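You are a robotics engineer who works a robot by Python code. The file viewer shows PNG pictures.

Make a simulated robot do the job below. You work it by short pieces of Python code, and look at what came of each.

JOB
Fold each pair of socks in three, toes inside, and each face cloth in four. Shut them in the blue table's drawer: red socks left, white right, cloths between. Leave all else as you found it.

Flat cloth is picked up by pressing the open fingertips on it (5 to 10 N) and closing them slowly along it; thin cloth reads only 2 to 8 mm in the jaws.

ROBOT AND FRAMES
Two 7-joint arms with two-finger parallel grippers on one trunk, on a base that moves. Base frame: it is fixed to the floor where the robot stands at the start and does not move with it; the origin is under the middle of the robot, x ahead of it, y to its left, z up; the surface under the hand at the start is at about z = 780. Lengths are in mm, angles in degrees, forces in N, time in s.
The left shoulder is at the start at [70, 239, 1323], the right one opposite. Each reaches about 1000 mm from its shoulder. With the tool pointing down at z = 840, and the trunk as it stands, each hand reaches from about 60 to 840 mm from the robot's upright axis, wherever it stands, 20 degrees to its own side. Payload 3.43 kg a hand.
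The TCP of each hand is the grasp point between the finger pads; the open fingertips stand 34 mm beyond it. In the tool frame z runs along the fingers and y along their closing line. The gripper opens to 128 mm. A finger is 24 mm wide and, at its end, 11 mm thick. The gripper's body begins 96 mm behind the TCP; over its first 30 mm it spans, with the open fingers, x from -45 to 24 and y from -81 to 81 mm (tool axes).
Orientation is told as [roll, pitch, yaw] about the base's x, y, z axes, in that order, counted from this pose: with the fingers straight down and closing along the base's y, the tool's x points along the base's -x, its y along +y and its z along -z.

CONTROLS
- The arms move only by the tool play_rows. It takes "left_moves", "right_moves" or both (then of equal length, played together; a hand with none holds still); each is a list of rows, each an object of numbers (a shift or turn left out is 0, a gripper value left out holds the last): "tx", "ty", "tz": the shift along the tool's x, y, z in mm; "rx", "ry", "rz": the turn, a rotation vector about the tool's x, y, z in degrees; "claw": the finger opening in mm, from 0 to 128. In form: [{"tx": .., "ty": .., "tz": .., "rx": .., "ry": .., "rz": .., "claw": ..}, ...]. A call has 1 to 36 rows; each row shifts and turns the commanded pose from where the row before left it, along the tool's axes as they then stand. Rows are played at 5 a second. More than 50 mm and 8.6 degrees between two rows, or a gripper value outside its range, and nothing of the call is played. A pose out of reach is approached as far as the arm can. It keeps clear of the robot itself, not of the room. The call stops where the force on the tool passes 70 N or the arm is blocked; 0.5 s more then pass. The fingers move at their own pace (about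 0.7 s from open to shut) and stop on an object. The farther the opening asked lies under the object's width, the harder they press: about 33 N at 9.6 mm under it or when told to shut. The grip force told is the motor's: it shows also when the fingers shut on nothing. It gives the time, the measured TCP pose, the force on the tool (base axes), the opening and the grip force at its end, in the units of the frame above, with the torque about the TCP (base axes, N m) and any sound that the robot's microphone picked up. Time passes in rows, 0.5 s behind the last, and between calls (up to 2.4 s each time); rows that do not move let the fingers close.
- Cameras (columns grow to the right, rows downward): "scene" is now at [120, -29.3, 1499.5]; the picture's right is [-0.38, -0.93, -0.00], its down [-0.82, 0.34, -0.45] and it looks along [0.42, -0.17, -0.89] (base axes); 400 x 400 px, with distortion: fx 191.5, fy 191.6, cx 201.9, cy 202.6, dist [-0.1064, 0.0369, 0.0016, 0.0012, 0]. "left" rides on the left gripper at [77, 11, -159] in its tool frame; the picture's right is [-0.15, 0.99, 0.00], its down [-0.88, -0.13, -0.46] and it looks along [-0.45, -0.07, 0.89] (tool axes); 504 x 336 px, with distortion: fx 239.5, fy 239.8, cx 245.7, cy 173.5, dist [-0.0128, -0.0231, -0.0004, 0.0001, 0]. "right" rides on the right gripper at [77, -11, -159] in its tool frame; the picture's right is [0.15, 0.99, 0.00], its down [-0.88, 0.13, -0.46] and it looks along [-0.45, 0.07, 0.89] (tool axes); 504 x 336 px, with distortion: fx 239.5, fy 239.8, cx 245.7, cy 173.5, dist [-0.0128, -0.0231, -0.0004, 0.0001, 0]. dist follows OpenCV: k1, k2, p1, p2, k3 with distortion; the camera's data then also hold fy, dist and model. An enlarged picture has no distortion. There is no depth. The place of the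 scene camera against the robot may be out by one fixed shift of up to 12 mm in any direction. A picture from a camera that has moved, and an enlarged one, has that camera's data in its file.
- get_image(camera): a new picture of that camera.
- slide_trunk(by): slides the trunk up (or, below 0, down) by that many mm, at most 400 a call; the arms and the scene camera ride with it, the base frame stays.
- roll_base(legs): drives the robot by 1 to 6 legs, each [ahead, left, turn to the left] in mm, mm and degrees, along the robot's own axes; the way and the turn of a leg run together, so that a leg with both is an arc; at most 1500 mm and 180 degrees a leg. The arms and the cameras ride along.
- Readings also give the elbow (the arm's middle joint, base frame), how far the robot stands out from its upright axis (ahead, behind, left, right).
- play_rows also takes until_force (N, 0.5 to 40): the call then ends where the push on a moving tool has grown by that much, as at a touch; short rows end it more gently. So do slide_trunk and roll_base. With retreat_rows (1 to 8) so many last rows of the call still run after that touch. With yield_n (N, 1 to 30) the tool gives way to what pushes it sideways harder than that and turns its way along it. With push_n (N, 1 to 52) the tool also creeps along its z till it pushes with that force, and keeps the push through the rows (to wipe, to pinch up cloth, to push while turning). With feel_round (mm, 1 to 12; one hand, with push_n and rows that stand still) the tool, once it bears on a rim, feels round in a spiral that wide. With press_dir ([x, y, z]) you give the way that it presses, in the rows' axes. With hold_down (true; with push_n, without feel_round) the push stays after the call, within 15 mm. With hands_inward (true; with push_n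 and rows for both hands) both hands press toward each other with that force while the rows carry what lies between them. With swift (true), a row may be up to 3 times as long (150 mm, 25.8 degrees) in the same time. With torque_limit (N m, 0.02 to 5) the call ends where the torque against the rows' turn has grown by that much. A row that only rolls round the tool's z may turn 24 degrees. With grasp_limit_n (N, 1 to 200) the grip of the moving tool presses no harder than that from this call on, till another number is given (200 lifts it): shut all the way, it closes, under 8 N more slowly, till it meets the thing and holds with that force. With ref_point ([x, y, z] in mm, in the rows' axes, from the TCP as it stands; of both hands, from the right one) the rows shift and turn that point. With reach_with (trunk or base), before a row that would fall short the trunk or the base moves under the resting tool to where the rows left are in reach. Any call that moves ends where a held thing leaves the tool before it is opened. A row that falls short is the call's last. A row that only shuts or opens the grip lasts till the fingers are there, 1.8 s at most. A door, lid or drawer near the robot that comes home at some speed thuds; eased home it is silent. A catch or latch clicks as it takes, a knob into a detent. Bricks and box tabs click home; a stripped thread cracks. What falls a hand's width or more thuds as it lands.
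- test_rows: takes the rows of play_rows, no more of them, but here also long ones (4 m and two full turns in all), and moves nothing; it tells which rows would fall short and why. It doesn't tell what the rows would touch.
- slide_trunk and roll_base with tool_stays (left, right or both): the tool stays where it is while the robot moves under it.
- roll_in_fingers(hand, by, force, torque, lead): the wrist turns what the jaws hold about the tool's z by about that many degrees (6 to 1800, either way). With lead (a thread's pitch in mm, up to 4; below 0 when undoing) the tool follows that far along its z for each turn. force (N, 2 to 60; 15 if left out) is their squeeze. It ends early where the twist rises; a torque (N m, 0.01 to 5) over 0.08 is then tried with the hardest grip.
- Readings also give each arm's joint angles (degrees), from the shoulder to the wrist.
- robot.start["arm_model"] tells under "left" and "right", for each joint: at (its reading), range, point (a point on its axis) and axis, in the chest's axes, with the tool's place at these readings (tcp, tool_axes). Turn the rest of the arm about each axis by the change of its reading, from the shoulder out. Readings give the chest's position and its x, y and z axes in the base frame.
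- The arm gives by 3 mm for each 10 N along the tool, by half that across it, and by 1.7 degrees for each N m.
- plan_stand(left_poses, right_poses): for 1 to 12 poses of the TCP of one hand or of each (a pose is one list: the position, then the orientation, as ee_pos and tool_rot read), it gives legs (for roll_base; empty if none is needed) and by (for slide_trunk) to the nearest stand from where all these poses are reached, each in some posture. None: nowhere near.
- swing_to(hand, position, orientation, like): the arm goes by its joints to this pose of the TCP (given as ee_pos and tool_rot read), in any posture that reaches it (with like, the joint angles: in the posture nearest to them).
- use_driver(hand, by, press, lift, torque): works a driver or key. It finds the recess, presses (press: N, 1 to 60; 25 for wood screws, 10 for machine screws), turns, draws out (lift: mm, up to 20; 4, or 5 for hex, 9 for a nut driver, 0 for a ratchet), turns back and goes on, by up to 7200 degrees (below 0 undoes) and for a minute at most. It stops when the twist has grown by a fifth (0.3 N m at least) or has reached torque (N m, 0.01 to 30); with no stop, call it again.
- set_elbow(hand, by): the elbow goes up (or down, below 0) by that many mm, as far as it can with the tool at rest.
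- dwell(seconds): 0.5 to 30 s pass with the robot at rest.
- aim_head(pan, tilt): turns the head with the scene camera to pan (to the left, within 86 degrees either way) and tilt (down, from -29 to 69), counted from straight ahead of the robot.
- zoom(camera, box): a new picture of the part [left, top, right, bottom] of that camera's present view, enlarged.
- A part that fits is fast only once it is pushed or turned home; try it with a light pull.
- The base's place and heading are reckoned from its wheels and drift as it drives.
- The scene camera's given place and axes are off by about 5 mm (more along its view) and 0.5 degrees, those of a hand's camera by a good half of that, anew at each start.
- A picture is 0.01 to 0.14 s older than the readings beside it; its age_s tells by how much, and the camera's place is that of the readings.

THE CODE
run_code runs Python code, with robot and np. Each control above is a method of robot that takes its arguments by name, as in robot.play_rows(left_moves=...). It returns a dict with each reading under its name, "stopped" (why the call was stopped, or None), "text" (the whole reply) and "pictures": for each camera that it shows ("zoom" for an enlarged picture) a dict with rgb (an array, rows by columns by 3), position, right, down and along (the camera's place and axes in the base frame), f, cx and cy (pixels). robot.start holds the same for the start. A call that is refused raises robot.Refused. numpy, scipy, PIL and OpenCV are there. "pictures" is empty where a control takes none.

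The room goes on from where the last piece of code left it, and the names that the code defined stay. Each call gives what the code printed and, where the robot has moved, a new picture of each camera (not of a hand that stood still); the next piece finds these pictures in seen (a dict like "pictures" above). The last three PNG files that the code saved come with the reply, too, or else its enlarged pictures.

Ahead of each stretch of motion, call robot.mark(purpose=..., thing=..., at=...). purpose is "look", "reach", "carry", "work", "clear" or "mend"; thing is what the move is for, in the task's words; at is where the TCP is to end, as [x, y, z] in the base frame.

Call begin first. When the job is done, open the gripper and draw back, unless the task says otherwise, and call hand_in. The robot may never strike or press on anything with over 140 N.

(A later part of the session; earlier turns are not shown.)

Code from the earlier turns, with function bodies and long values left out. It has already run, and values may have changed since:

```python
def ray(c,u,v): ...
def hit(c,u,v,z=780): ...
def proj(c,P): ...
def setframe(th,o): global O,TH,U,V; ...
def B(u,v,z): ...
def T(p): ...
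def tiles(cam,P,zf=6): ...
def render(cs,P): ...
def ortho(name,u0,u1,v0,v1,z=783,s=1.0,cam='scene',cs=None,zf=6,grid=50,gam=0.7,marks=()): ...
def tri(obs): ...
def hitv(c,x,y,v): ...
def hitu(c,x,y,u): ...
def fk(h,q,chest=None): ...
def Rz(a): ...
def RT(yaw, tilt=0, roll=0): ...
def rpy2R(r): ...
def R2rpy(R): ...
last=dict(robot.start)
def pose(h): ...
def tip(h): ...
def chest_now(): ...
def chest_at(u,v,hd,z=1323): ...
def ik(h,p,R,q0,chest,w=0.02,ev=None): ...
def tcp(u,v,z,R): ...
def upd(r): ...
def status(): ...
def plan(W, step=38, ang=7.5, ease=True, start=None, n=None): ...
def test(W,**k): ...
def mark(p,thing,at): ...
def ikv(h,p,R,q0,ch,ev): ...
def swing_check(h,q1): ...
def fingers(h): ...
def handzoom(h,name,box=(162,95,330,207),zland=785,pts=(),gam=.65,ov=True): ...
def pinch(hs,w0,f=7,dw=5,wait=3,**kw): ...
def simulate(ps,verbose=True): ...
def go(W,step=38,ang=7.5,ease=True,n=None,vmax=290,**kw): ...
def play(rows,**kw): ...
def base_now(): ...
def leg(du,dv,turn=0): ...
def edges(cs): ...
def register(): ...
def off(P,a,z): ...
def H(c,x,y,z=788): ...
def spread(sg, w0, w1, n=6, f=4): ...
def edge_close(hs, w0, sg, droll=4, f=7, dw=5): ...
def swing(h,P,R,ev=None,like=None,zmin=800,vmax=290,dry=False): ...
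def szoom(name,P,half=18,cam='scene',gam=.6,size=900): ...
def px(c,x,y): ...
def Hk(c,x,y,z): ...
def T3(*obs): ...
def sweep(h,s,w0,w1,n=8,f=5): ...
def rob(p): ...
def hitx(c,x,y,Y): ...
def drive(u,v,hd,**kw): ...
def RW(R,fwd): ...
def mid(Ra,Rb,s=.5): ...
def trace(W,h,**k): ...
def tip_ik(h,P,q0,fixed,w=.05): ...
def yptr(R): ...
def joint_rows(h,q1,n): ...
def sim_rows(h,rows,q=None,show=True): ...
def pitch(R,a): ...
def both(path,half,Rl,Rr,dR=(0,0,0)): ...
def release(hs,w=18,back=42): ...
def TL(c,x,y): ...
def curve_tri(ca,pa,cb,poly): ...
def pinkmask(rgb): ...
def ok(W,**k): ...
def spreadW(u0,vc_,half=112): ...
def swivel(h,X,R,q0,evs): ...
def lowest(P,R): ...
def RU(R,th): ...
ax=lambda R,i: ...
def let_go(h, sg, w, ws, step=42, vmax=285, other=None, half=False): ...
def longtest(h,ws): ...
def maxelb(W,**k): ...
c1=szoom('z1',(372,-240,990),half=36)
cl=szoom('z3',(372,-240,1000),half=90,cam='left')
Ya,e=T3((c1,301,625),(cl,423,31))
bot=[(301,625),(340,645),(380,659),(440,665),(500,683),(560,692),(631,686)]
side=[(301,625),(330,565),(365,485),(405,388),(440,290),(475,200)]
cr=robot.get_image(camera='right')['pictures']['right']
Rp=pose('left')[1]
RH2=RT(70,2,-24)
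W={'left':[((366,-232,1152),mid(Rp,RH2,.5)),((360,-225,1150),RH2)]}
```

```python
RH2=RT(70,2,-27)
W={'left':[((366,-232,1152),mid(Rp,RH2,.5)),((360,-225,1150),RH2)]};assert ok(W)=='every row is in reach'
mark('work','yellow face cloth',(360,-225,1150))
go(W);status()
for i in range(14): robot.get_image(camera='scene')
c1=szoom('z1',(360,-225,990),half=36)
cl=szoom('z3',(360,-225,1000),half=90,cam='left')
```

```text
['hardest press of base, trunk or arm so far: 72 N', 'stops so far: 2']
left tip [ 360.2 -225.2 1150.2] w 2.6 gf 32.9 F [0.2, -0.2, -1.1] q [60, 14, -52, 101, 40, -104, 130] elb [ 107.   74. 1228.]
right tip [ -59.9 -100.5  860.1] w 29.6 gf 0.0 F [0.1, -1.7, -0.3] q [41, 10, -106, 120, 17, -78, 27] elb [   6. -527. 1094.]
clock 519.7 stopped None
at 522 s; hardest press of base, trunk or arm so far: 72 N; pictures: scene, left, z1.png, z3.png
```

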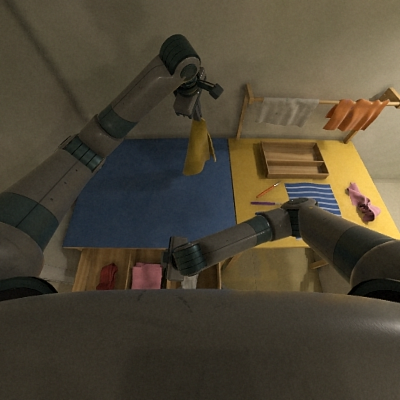

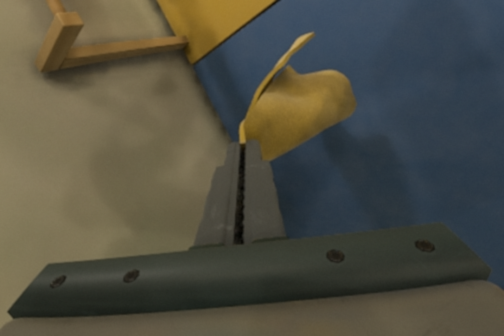

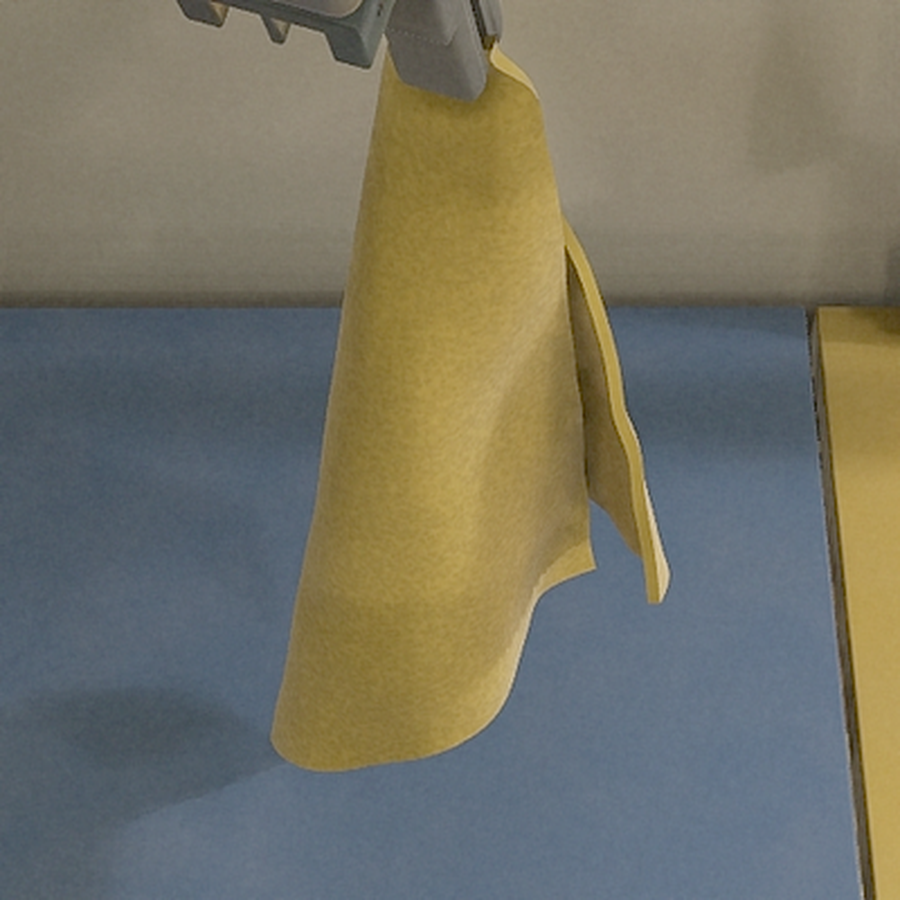

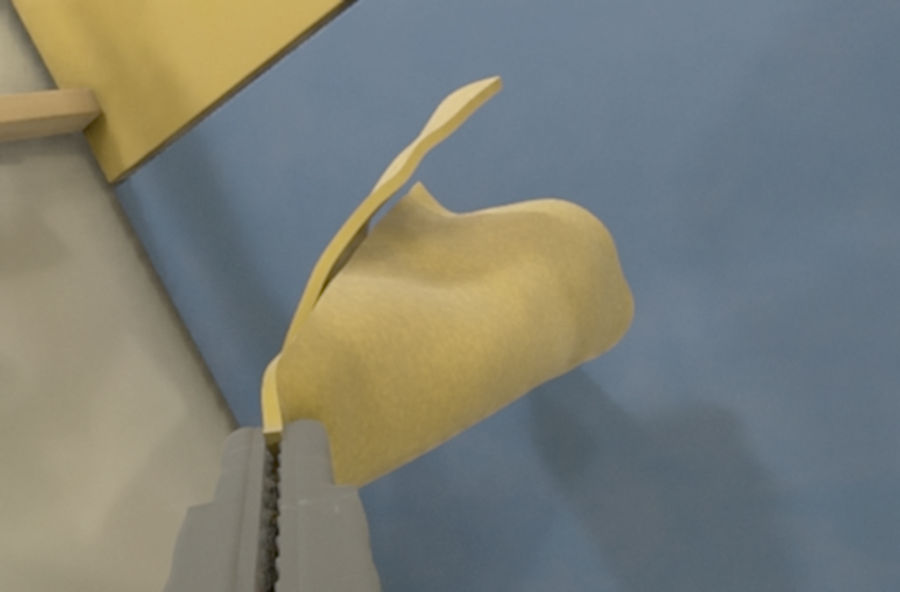

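```python
print(T3((c1,653,603),(cl,499,82)))
for i in range(8): robot.get_image(camera='scene')
c1=szoom('z1',(360,-225,990),half=36)
cl=szoom('z3',(360,-225,1000),half=90,cam='left')
```

```text
(array([ 314.8, -293.2,  968.8]), array([1.2, 1.2]))
at 523 s; hardest press of base, trunk or arm so far: 72 N; pictures: z1.png, z3.png
```

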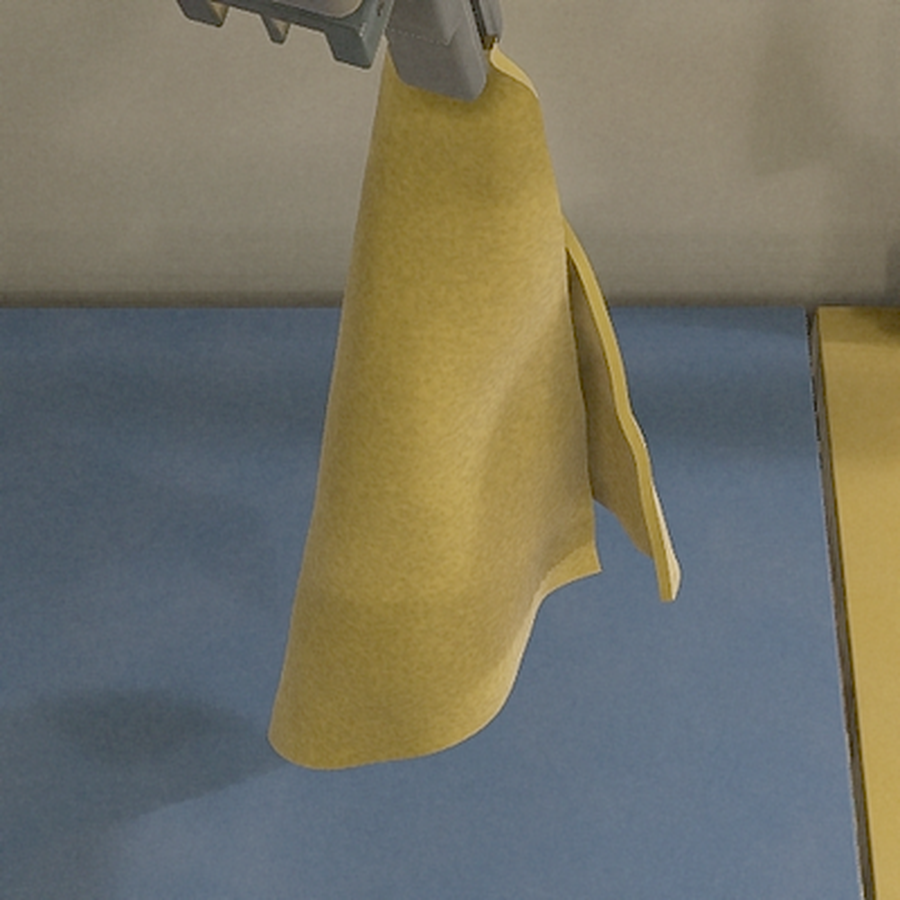

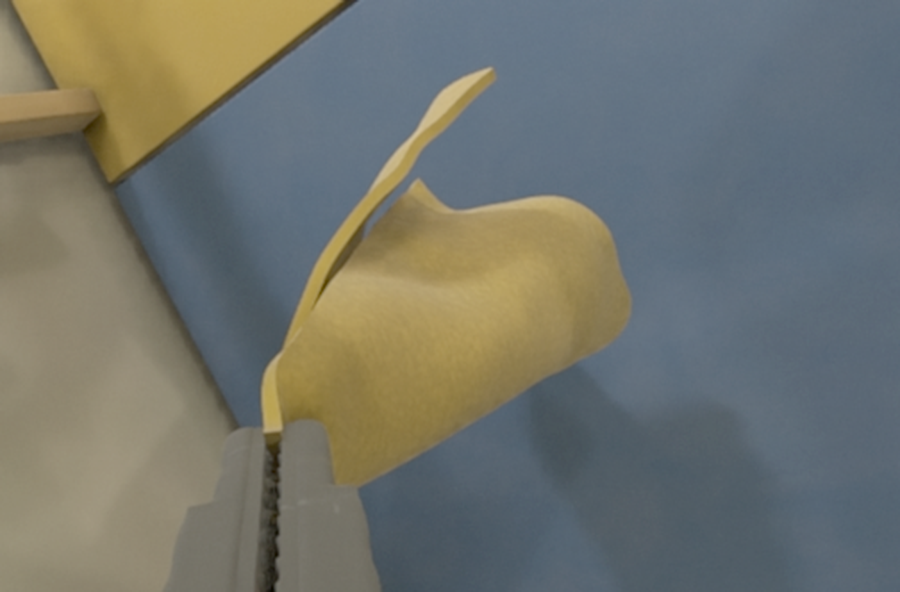

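```python
Ya,e=T3((c1,667,601),(cl,492,74));print(Ya,e,T3((c1,599,572),(cl,417,181)))
for xy in [(425,135),(385,190),(320,275)]: print(curve_tri(cl,xy,c1,[(667,601),(650,520),(640,450),(622,400),(600,310),(567,225)]))
RQ=RT(-158,-80,0)
q=swing('right',(245,-322,985),RQ,like=[-13,-3,-8,104,50,-25,115],dry=True)
W={'right':[((40,-220,930),mid(pose('right')[1],RQ,.4),34),((150,-320,975),mid(pose('right')[1],RQ,.8),38),((245,-322,985),RQ,38)]}
trace(W,'right',ang=8.2);print(ok(W,ang=8.2))
```

```text
[ 316.4 -297.6  967.9] [1.7 1.7] (array([ 379.7, -277.2,  909.4]), array([2., 2.]))
(array([ 327.7, -284.9, 1036.1]), np.float64(0.0), array([635., 436.]))
(array([ 335.1, -274.8, 1069. ]), np.float64(0.2), array([608., 342.]))
(array([ 352.2, -261.6, 1099.6]), np.float64(0.0), array([567., 225.]))
swing [-14. -11.   1. 114.  44. -33. 126.] 0.0 elbow [-338. -398. 1006.] min z 861.0 max elbow v -398.0
[[ -61.  -99.  861.    7. -525. 1095. -112. -208. 1103.]
 [ -62.  -20.  920.  -27. -504. 1067.  -91. -179. 1136.]
 [ -37.   34.  985.  -64. -485. 1043.  -61. -168. 1163.]
 [  11.   56. 1045. -105. -467. 1024.  -26. -176. 1178.]
 [  76.   45. 1088. -148. -451. 1010.    8. -201. 1177.]
 [ 147.   -3. 1106. -193. -436. 1001.   34. -242. 1159.]
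 [ 210.  -84. 1092. -240. -423.  997.   46. -295. 1125.]
 [ 247. -193. 1049. -288. -411.  998.   35. -357. 1081.]
 [ 245. -322.  985. -338. -398. 1006.   -2. -422. 1032.]]
1 [  43   11 -107  122   17  -81   25] 0.0 [  19. -526. 1105.]
2 [  47   10 -109  124   17  -86   22] 0.0 [  36. -522. 1120.]
3 [  50   10 -112  126   17  -91   19] 0.0 [  51. -519. 1136.]
4 [  53    9 -114  128   16  -95   16] 0.0 [  64. -516. 1152.]
5 [  55    9 -117  129   14  -98   12] 0.0 [  77. -513. 1167.]
6 [  58    8 -121  130   13 -101    9] 0.0 [  88. -511. 1182.]
7 [  61    8 -124  131   11 -104    6] 0.0 [  98. -508. 1198.]
8 [  64    7 -129  132    8 -106    3] 0.0 [ 107. -508. 1213.]
9 [  66    7 -133  133    5 -108    0] 0.0 [ 115. -508. 1228.]
10 [  69    7 -139  134    1 -110   -3] 0.0 [ 122. -510. 1243.]
11 [  71    7 -144  133   -3 -112   -5] 0.0 [ 128. -509. 1257.]
12 [  71    9 -147  133   -9 -112  -12] 0.0 [ 128. -527. 1260.]
13 [  71   13 -147  131  -17 -111  -22] 0.0 [ 121. -558. 1256.]
14 [  70   16 -147  128  -24 -108  -30] 0.0 [ 116. -579. 1256.]
15 [  71   19 -147  125  -29 -104  -37] 0.0 [ 113. -596. 1261.]
16 [  72   21 -147  121  -34  -98  -42] 0.0 [ 111. -611. 1269.]
17 [  73   22 -147  117  -38  -94  -45] 0.0 [ 111. -620. 1276.]
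18 [  73   22 -147  114  -40  -92  -46] 0.0 [ 110. -624. 1279.]
every row is in reach
at 523 s; hardest press of base, trunk or arm so far: 72 N; pictures: scene
```

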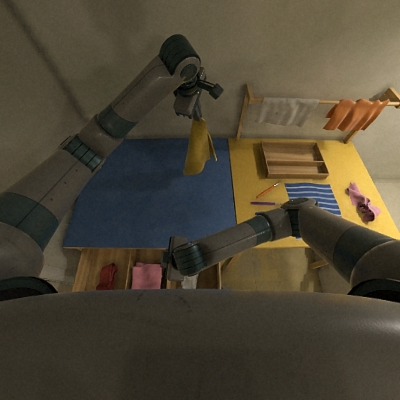

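```python
def swing_dry(h,P0,R0,q0,P,R,like):
    ch=chest_now();qa,e,_=ik(h,tcp(*P0,R0),R0,np.array(q0,float),ch);qb,e2,_=ik(h,tcp(*P,R),R,np.array(like,float),ch);print(qa.round(),qb.round(),round(e,1),round(e2,1))
    for s in np.linspace(0,1,7):
        pts,Rt=fk(h,qa+s*(qb-qa),ch);print(np.r_[T(pts[7]+34*Rt[:,2]),T(pts[3])].round())
Rr0=pose('right')[1];q0=last['right_joint angles']
# rows that turn the long way round (wrist roll), as for the pink cloth
Wa={'right':[((20,-220,915),RT(45,15,-5),32),((100,-330,940),RT(-20,5,15),34),((160,-380,965),RT(-90,-35,20),36),((205,-355,980),RT(-135,-68,5),38),((245,-322,985),RQ,38)]}
trace(Wa,'right',ang=8.3,step=45);print(longtest('right',Wa['right']))
swing_dry('right',tip('right'),Rr0,q0,(190,-420,975),RT(-150,-78,0),[-10,5,-5,110,60,-35,115])
```

```text
1 [  41   12 -104  122   18  -81   30] 0.0 [   6. -537. 1096.]
2 [  41   14 -101  124   19  -86   34] 0.0 [   4. -550. 1097.]
3 [ 40  16 -97 126  21 -90  39] 0.0 [   3. -561. 1098.]
4 [ 40  17 -94 128  23 -95  44] 0.0 [   1. -570. 1099.]
5 [ 40  18 -90 128  25 -99  49] 0.0 [  -1. -576. 1100.]
6 [  39   18  -87  128   27 -102   54] 0.0 [  -3. -582. 1100.]
7 [  38   21  -83  129   28 -102   58] 0.0 [ -12. -601. 1100.]
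8 [  37   24  -78  130   30 -101   62] 0.0 [ -21. -620. 1100.]
9 [  35   26  -74  130   32 -100   66] 0.0 [ -30. -636. 1101.]
10 [ 34  28 -70 130  34 -99  71] 0.0 [ -40. -651. 1102.]
11 [ 32  30 -66 130  35 -98  75] 0.0 [ -49. -663. 1102.]
12 [ 31  31 -62 129  37 -97  80] 0.0 [ -58. -673. 1102.]
13 [ 29  32 -59 129  39 -97  84] 0.0 [ -67. -680. 1101.]
14 [ 28  33 -55 128  40 -96  89] 0.0 [ -75. -686. 1099.]
15 [ 26  34 -51 128  42 -94  93] 0.0 [ -87. -695. 1098.]
16 [ 24  35 -47 127  45 -91  98] 0.0 [-100. -703. 1097.]
17 [ 21  36 -43 127  46 -89 102] 0.0 [-113. -710. 1095.]
18 [ 19  36 -39 126  48 -86 106] 0.0 [-126. -715. 1093.]
19 [ 17  37 -35 126  49 -84 111] 0.0 [-140. -718. 1090.]
20 [ 14  37 -32 125  50 -82 115] 0.0 [-154. -719. 1086.]
21 [ 12  36 -28 125  51 -80 120] 0.0 [-167. -718. 1081.]
22 [  9  35 -25 125  51 -79 125] 0.0 [-179. -714. 1075.]
23 [  7  34 -22 125  51 -77 130] 0.0 [-191. -708. 1067.]
24 [  5  32 -19 125  50 -75 135] 0.0 [-205. -699. 1059.]
25 [  1  31 -16 124  50 -70 136] 0.0 [-228. -689. 1050.]
26 [ -2  28 -12 124  50 -65 138] 0.0 [-251. -673. 1040.]
27 [ -5  25 -10 123  50 -60 139] 0.0 [-271. -653. 1030.]
28 [ -8  21  -8 123  49 -55 141] 0.0 [-289. -627. 1020.]
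29 [-10  17  -6 121  48 -50 142] 0.0 [-305. -597. 1011.]
30 [-12  11  -5 120  46 -45 142] 0.0 [-320. -558. 1003.]
31 [-13   4  -5 119  41 -38 141] 0.0 [-332. -508.  998.]
32 [-14  -1  -5 116  38 -31 139] 0.0 [-337. -466.  998.]
33 [-14  -4  -6 114  37 -28 139] 0.0 [-337. -446.  999.]
every row is in reach
[  41.   11. -106.  120.   17.  -78.   27.] [-19.   9.   5. 118.  66. -37. 123.] 0.0 0.0
[ -60. -101.  860.    8. -527. 1096.]
[ -60.  -31.  918.  -44. -524. 1057.]
[ -19.   -3.  978. -102. -523. 1028.]
[  52.  -26. 1019. -165. -526. 1007.]
[ 130. -107. 1029. -233. -531.  997.]
[ 185. -242. 1009. -304. -537.  998.]
[ 190. -420.  975. -376. -545. 1012.]
at 523 s; hardest press of base, trunk or arm so far: 72 N; pictures: scene
```

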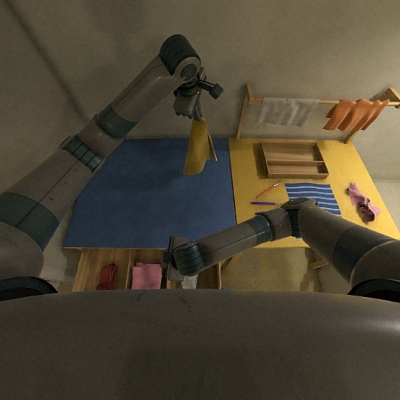

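```python
RQf=RT(22,80,0);print(ax(RQf,2),ax(RQ,2))
Wb={'right':[((60,-230,930),mid(Rr0,RQf,.45),34),((170,-330,975),mid(Rr0,RQf,.85),38),((245,-322,985),RQf,38)]}
trace(Wb,'right',step=42);print(ok(Wb,step=42))
```

```text
[ 0.91309785  0.36891548 -0.17364818] [ 0.91309785  0.36891548 -0.17364818]
1 [  41   14 -105  123   13  -77   28] 0.0 [   3. -554. 1097.]
2 [  40   20 -104  127    7  -74   31] 0.0 [  -9. -597. 1101.]
3 [  38   26 -102  129    1  -71   34] 0.0 [ -25. -637. 1106.]
4 [  37   31 -100  131   -5  -66   38] 0.0 [ -44. -673. 1112.]
5 [ 34  36 -97 131 -11 -62  42] 0.0 [ -64. -703. 1118.]
6 [ 32  40 -94 131 -17 -58  48] 0.0 [ -85. -728. 1125.]
7 [ 29  44 -90 131 -24 -53  54] 0.0 [-108. -752. 1132.]
8 [ 25  47 -86 129 -31 -49  62] 0.0 [-130. -770. 1139.]
9 [ 22  49 -81 128 -38 -47  70] 0.0 [-147. -778. 1139.]
10 [ 20  48 -77 125 -44 -46  78] 0.0 [-155. -773. 1131.]
11 [ 19  45 -74 121 -47 -46  83] 0.0 [-152. -756. 1116.]
12 [ 19  41 -71 117 -50 -46  87] 0.0 [-144. -737. 1103.]
13 [ 20  39 -70 114 -51 -46  89] 0.0 [-138. -724. 1095.]
every row is in reach
at 523 s; hardest press of base, trunk or arm so far: 72 N; pictures: scene
```

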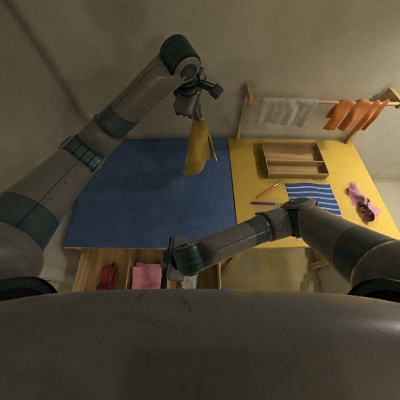

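```python
RQf=RU(RT(8,85,0),-10)
Wb={'right':[((60,-225,930),mid(Rr0,RQf,.45),34),((170,-310,975),mid(Rr0,RQf,.85),38),((250,-303,985),RQf,38)]}
simulate(plan(Wb,step=42)[1]);assert ok(Wb,step=42)=='every row is in reach'
mark('reach','yellow face cloth',(345,-295,982))
go(Wb,step=42);status()
cr=handzoom('right','r',box=(140,40,380,200),zland=0)
cl=szoom('z3',(360,-225,1000),half=90,cam='left')
c1=szoom('z1',(340,-270,990),half=26)
```

```text
sim right err 0.0 elbow v max -551 min z 1075 end [ -92. -660. 1075.] q [26, 29, -83, 110, -55, -72, 84]
['hardest press of base, trunk or arm so far: 72 N', 'stops so far: 2']
left tip [ 360.1 -225.5 1150.2] w 2.6 gf 33.0 F [0.9, -0.3, -0.6] q [60, 14, -52, 101, 40, -104, 130] elb [ 107.   74. 1227.]
right tip [ 249.3 -302.7  984.6] w 38.8 gf 0.2 F [-1.5, -2.3, 0.4] q [26, 29, -82, 110, -56, -72, 83] elb [ -96. -660. 1071.]
clock 526.4 stopped None
at 526 s; hardest press of base, trunk or arm so far: 72 N; pictures: scene, right, r.png, z3.png, z1.png
```

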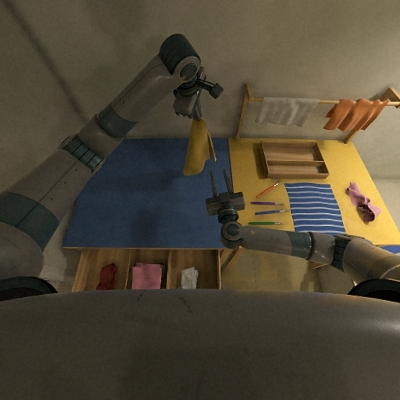

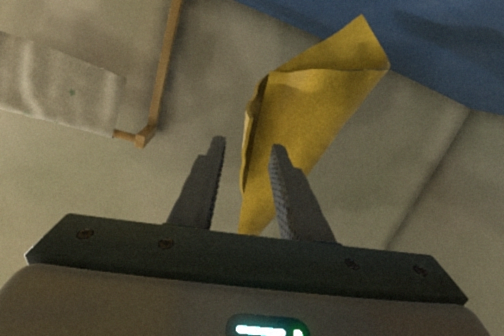

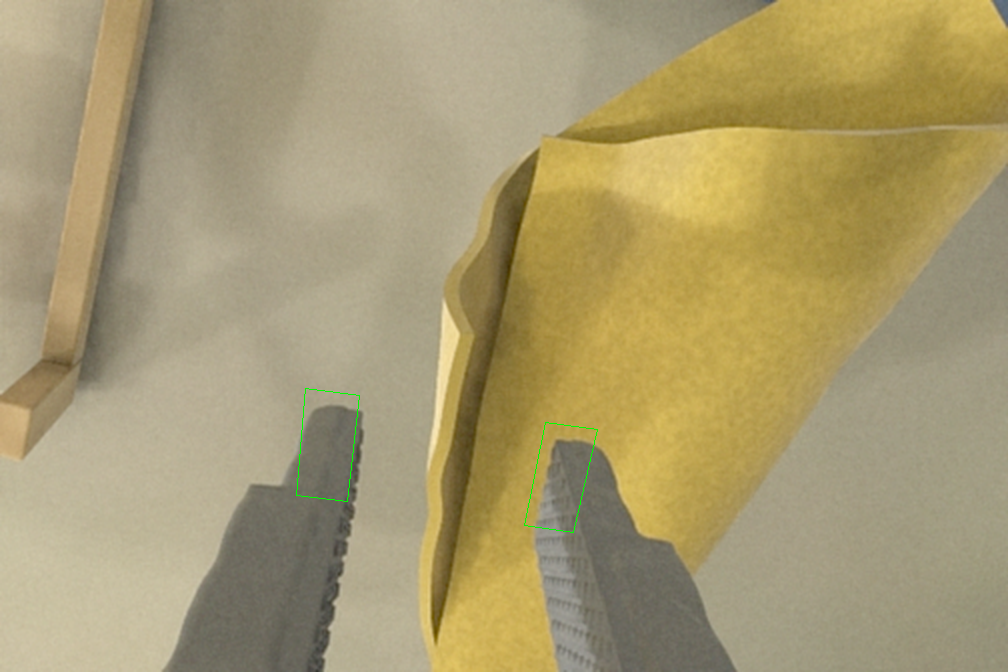

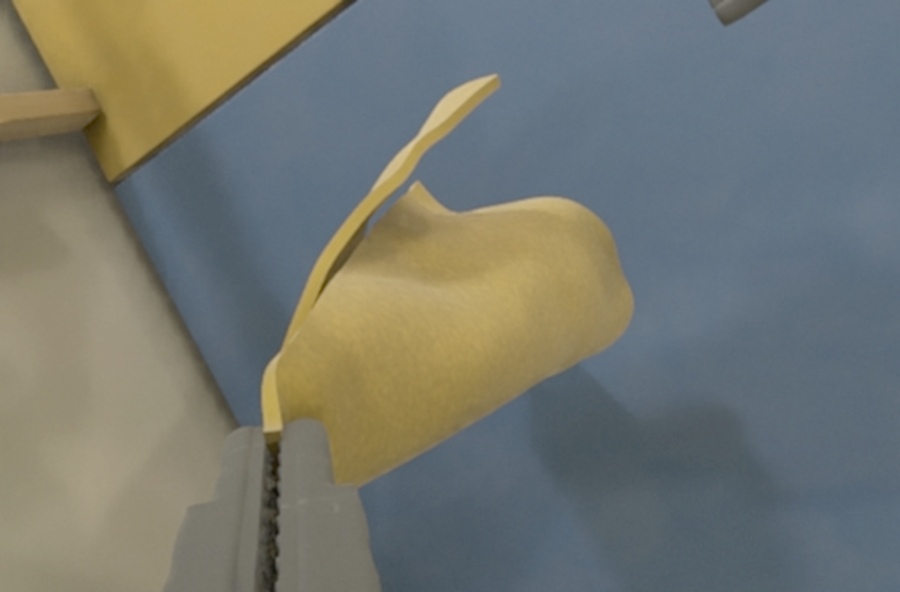

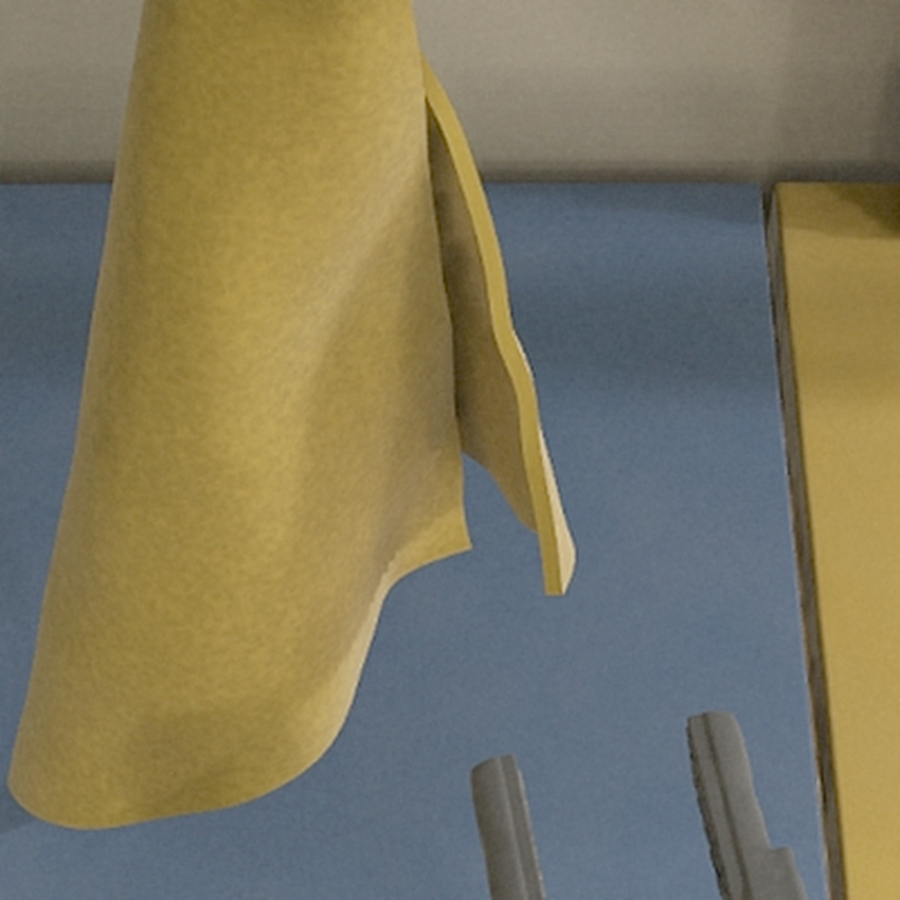

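```python
Ya,e=T3(TL(cr,466,334),(cl,498,80),(c1,553,596));print(Ya,e, T3(TL(cr,450,290),(c1,570,555)))
Pg=Ya+[28.5,0,12]
W={'right':[((300,Pg[1]-2,Pg[2]+2),RQf,38),(Pg,RQf,38)]};assert ok(W,step=28)=='every row is in reach'
go(W,step=28);status()
cr=handzoom('right','r0',box=(140,40,380,200),zland=0)
play({'right':[{'claw':20},{'claw':0},{}]});status()
cl=szoom('z3',(340,-270,1000),half=70,cam='left')
c1=szoom('z1',(340,-270,990),half=26)
```

```text
[ 315.5 -293.8  966.5] [1.6 0.8 2.4] (array([ 334.8, -298.9,  958.8]), array([2.7, 2.7]))
['hardest press of base, trunk or arm so far: 72 N', 'stops so far: 2']
left tip [ 360.  -225.6 1150.2] w 2.6 gf 32.7 F [0.6, -0.2, -0.9] q [60, 14, -52, 101, 40, -104, 130] elb [ 107.   74. 1228.]
right tip [ 344.4 -293.   978.5] w 38.8 gf 0.1 F [-1.3, -1.0, 0.9] q [32, 25, -79, 98, -50, -64, 86] elb [ -47. -632. 1086.]
clock 528.0 stopped None
['hardest press of base, trunk or arm so far: 72 N', 'stops so far: 2']
left tip [ 360.2 -225.5 1150.1] w 2.6 gf 32.3 F [1.1, -0.2, -0.7] q [60, 14, -52, 101, 40, -104, 130] elb [ 107.   74. 1228.]
right tip [ 344.7 -293.5  978.3] w 2.8 gf 33.2 F [-1.4, -1.3, 0.8] q [32, 25, -79, 98, -50, -64, 86] elb [ -47. -632. 1086.]
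clock 529.0 stopped None
at 530 s; hardest press of base, trunk or arm so far: 72 N; pictures: scene, right, r0.png, z3.png, z1.png
```

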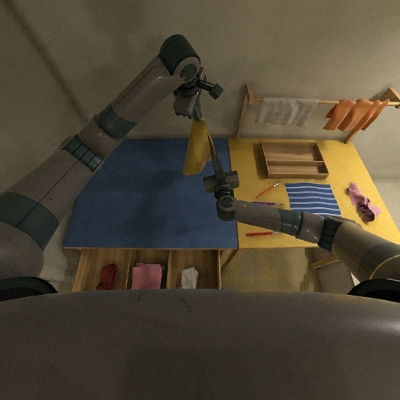

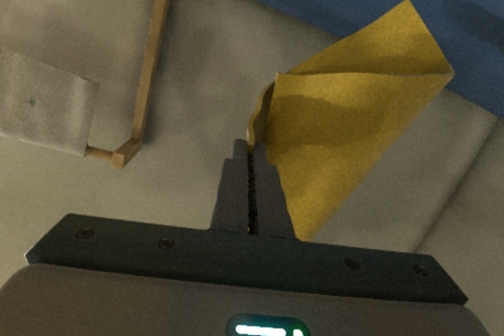

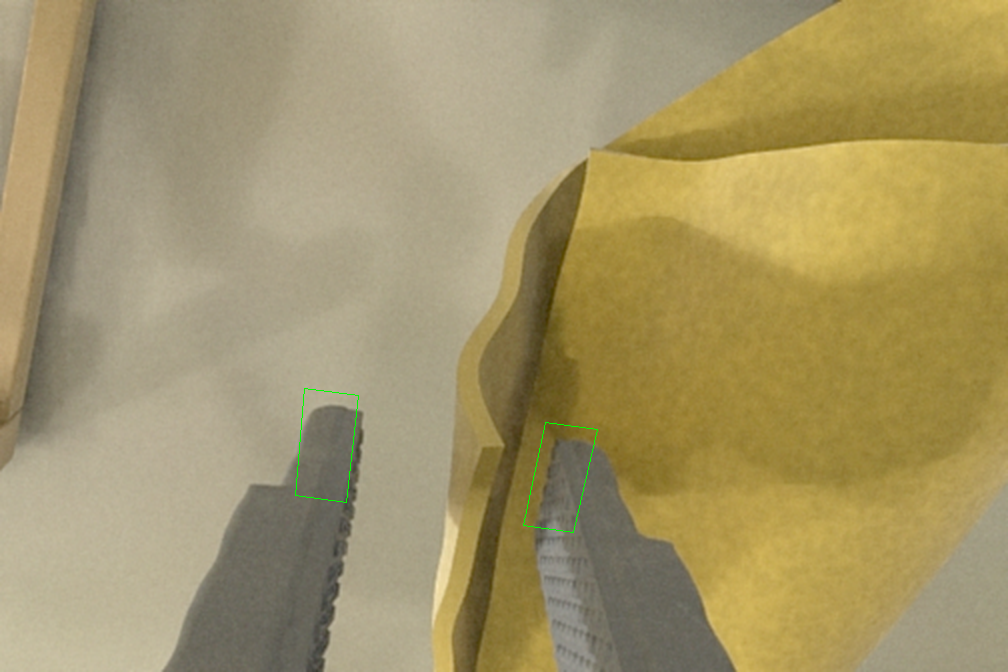

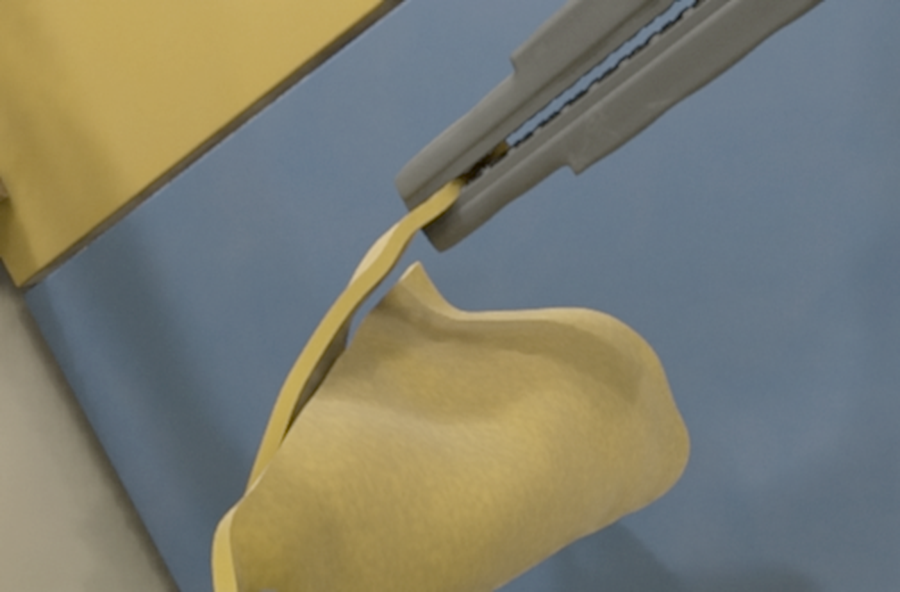

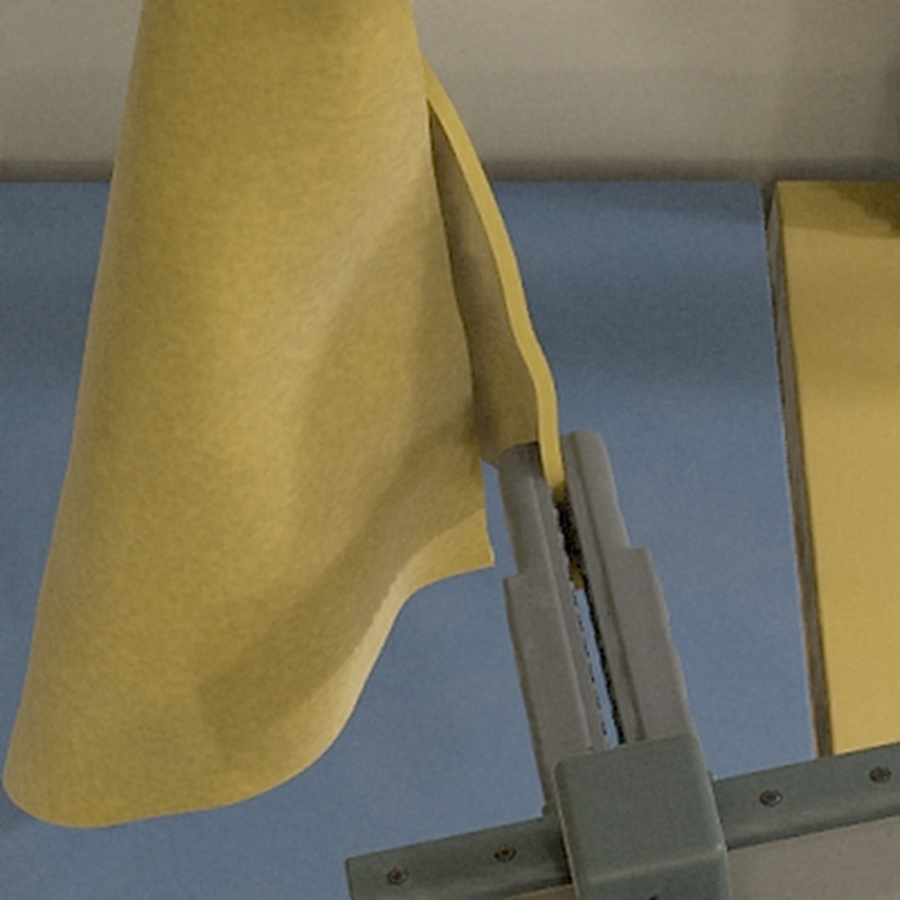

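```python
Rl0=pose('left')[1];Rr0=pose('right')[1];vc=-210
RL3=RW(RT(-90,16),40);RR3=RW(RT(90,20),40)
Rlm=RT(-10,22,0)
def Rl_at(s): return mid(Rl0,Rlm,2*s) if s<.5 else mid(Rlm,RL3,2*s-1)
def spreadW(u0,vc_,half=109,z=1080.):
    l0=tip('left');r0=tip('right');l3=np.array((u0,vc_+half,z));r3=np.array((u0,vc_-half,z));L=[];R=[]
    for s in (.25,.5,.75,1):
        t=s**1.5
        m=(l0+r0)/2*(1-t)+(l3+r3)/2*t;d0=l0-r0;d3=l3-r3
        d=d0/np.linalg.norm(d0)*(1-t)+d3/np.linalg.norm(d3)*t;d/=np.linalg.norm(d)
        n=np.linalg.norm(d0)+(2*half-np.linalg.norm(d0))*s**2.5
        L.append((m+d*n/2,Rl_at(s)));R.append((m-d*n/2,mid(Rr0,RR3,s**1.2)))
    return {'left':L,'right':R}
W=spreadW(280,vc)
for a,b in zip(W['left'],W['right']): print(a[0].round(),b[0].round())
trace(W,'right',ang=8);simulate(plan(W,ang=8)[1]);print(maxelb(W,ang=8));print(ok(W,ang=8))
```

```text
[ 351. -209. 1148.] [ 336. -298.  985.]
[ 333. -175. 1138.] [ 321. -309. 1002.]
[ 309. -135. 1113.] [ 302. -320. 1036.]
[ 280. -101. 1080.] [ 280. -319. 1080.]
1 [ 33  26 -80  98 -49 -63  85] 0.0 [ -44. -635. 1090.]
2 [ 34  27 -81  99 -47 -62  83] 0.0 [ -40. -643. 1096.]
3 [ 35  28 -81 100 -45 -61  80] 0.0 [ -37. -651. 1103.]
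4 [ 36  29 -82 102 -43 -61  78] 0.0 [ -34. -659. 1110.]
5 [ 37  30 -83 103 -41 -60  75] 0.0 [ -30. -667. 1117.]
6 [ 39  32 -84 104 -39 -59  72] 0.0 [ -26. -675. 1126.]
7 [ 40  33 -86 106 -36 -59  69] 0.0 [ -21. -684. 1137.]
8 [ 42  34 -87 108 -33 -58  65] 0.0 [ -15. -693. 1148.]
9 [ 44  36 -89 109 -30 -57  62] 0.0 [ -10. -702. 1161.]
10 [ 47  37 -90 111 -26 -57  58] 0.0 [  -4. -710. 1174.]
11 [ 49  38 -92 113 -23 -56  55] 0.0 [   2. -717. 1187.]
12 [ 52  39 -94 114 -19 -56  51] 0.0 [   9. -724. 1202.]
13 [ 55  40 -95 116 -15 -55  47] 0.0 [  15. -730. 1218.]
14 [ 58  41 -97 117 -11 -55  43] 0.0 [  22. -735. 1234.]
15 [ 61  42 -99 119  -7 -55  40] 0.0 [  28. -739. 1251.]
16 [  64   42 -101  120   -3  -55   36] 0.0 [  35. -742. 1268.]
17 [  67   42 -103  121    2  -55   32] 0.0 [  43. -743. 1285.]
18 [  71   42 -105  122    6  -55   28] 0.0 [  51. -742. 1304.]
19 [  74   42 -106  123   11  -55   25] 0.0 [  58. -741. 1323.]
20 [  78   41 -108  124   16  -56   21] 0.0 [  65. -738. 1342.]
21 [  82   41 -110  125   21  -56   17] 0.0 [  72. -735. 1361.]
22 [  84   40 -111  125   25  -56   14] 0.0 [  78. -731. 1377.]
23 [  86   40 -112  126   27  -56   13] 0.0 [  80. -729. 1385.]
 sim left err 0.0 elbow v max 298 min z 1232 end [  25.  298. 1317.] q [71, 48, -91, 127, 31, -64, -5]
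 sim right err 0.0 elbow v max -635 min z 1090 end [  80. -729. 1385.] q [86, 40, -112, 126, 27, -56, 13]
[(77, 133), (84, 134), (91, 136), (97, 138), (103, 141), (110, 143), (117, 146), (124, 150), (132, 155), (140, 160), (148, 165), (160, 174), (173, 184), (187, 196), (201, 207), (215, 220), (229, 232), (243, 245), (257, 258), (270, 271), (283, 283), (293, 293), (298, 298)]
every row is in reach
at 530 s; hardest press of base, trunk or arm so far: 72 N; pictures: scene
```

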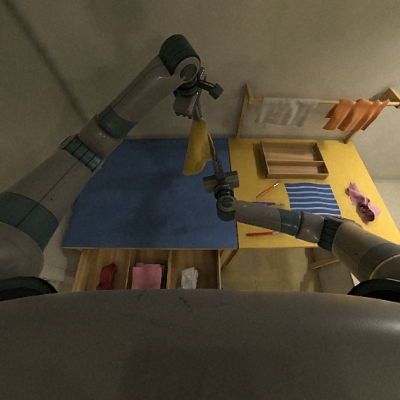

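```python
vc=-222;W=spreadW(300,vc);me=maxelb(W,ang=8);print(me[-3:]);assert max(m[1] for m in me)<292
assert ok(W,ang=8)=='every row is in reach'
mark('work','yellow face cloth',(300,vc,1080))
go(W,ang=8,vmax=292);status()
for i in range(8): robot.get_image(camera='scene')
c1=szoom('z1',(300,vc,980),half=44)
cl=szoom('z2',(300,-140,950),half=80,cam='left')
cr=szoom('z3',(300,vc,950),half=110,cam='right')
```

```text
[(270, 270), (279, 279), (284, 284)]
['hardest press of base, trunk or arm so far: 72 N', 'stops so far: 2']
left tip [ 299.8 -112.9 1080.1] w 2.6 gf 32.8 F [0.9, -0.1, -0.7] q [71, 46, -91, 124, 32, -64, -6] elb [  35.  284. 1316.]
right tip [ 299.2 -330.4 1080.2] w 2.8 gf 33.0 F [0.1, -1.6, -0.1] q [87, 41, -112, 123, 28, -53, 11] elb [  74. -737. 1391.]
clock 534.8 stopped None
at 537 s; hardest press of base, trunk or arm so far: 72 N; pictures: scene, right, left, z1.png, z2.png, z3.png
```

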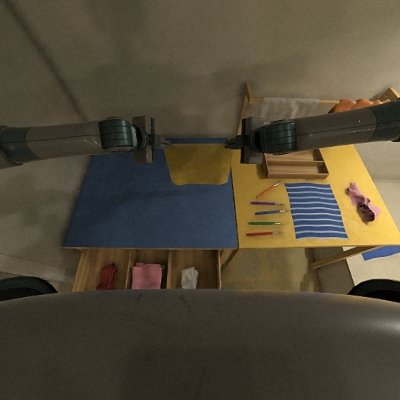

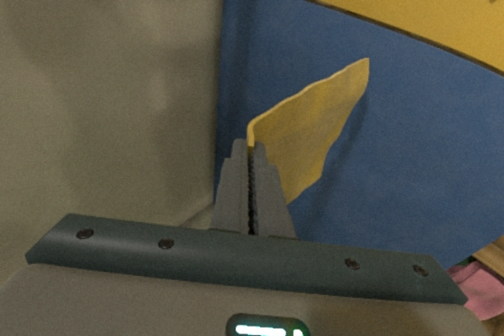

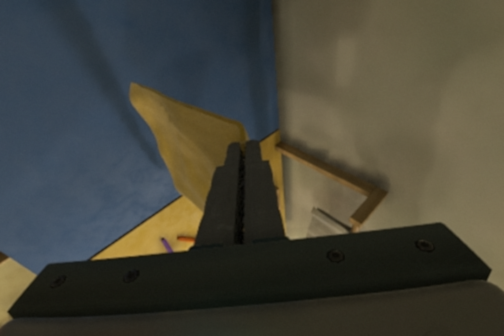

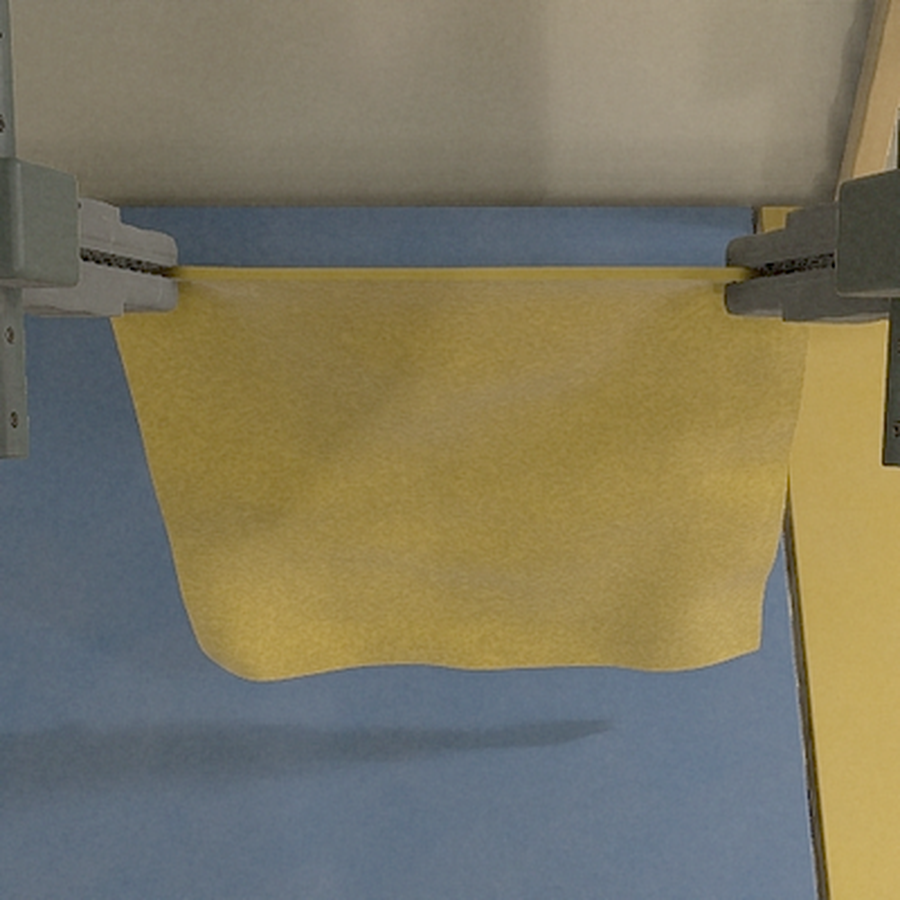

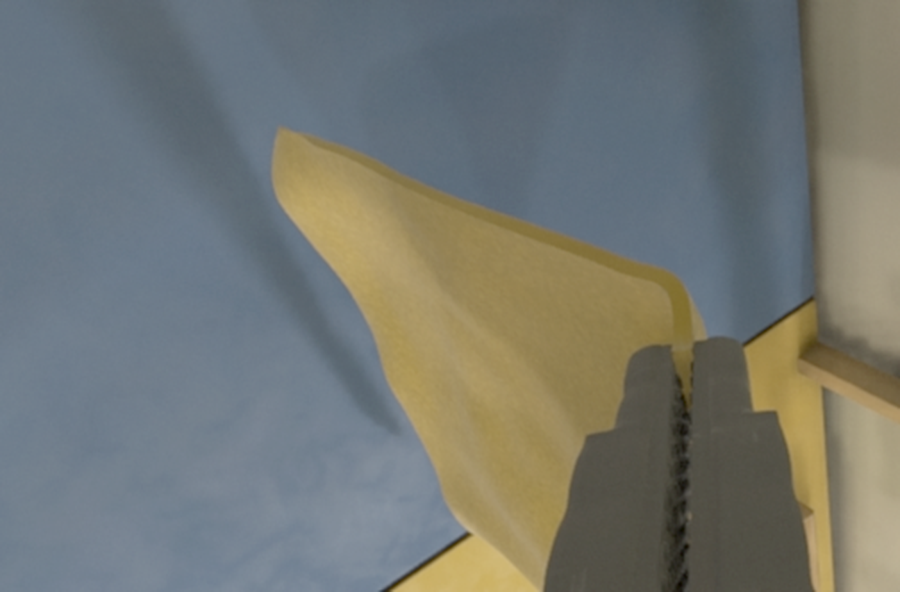

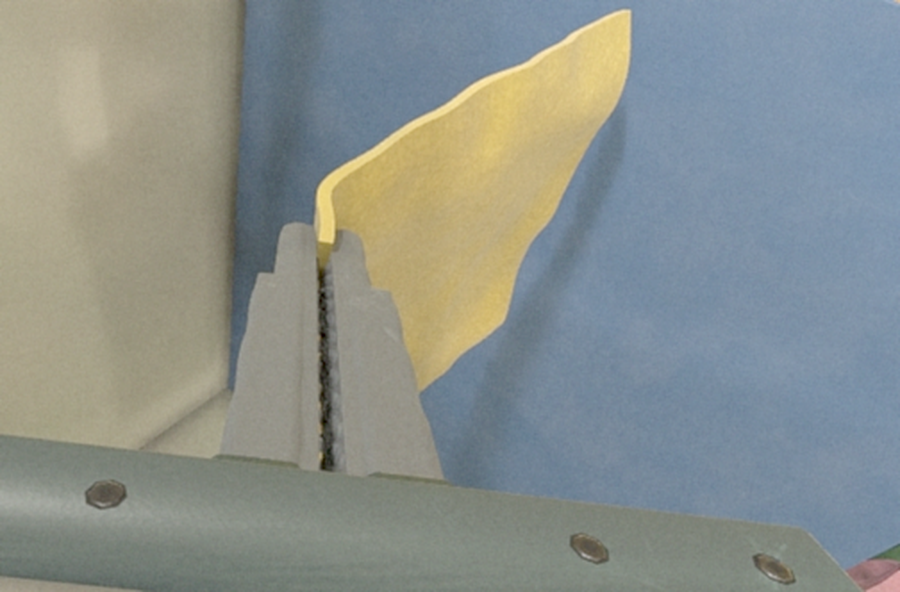

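```python
print('LL',T3((cl,279,128),(c1,202,648)),'LR',T3((cr,629,10),(c1,759,651)))
W=both([(306,1040),(345,1018),(388,985),(436,936),(484,879),(458,885),(414,874)],109,RL3,RR3)
me=maxelb(W,step=28);print(max(m[1] for m in me));simulate(plan(W,step=28)[1]);assert ok(W,step=28)=='every row is in reach'
mark('work','yellow face cloth',(414,vc,874))
go(W,step=28,vmax=292);status()
c1=szoom('z1',(375,vc,820),half=36)
cs,_=ortho('o1',240,540,-420,-20,s=2.4,z=784,grid=20)
```

```text
LL (array([296.9, -99. , 845.1]), array([2.2, 2.2])) LR (array([ 302.6, -363.7,  840.4]), array([2.5, 2.5]))
282
 sim left err 0.0 elbow v max 282 min z 1215 end [  54.  200. 1215.] q [58, 32, -93, 82, 26, -36, -14]
 sim right err 0.0 elbow v max -604 min z 1263 end [  93. -651. 1263.] q [68, 28, -112, 81, 19, -27, 7]
['hardest press of base, trunk or arm so far: 72 N', 'stops so far: 2']
left tip [ 414.2 -113.3  874.7] w 2.6 gf 32.6 F [0.4, -0.8, -1.2] q [57, 32, -92, 83, 25, -36, -14] elb [  50.  201. 1216.]
right tip [ 413.2 -332.6  874.3] w 2.8 gf 33.2 F [0.6, -1.4, 0.3] q [68, 28, -111, 82, 20, -28, 6] elb [  89. -657. 1263.]
clock 541.3 stopped None
at 541 s; hardest press of base, trunk or arm so far: 72 N; pictures: scene, right, left, z1.png, o1.png
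```

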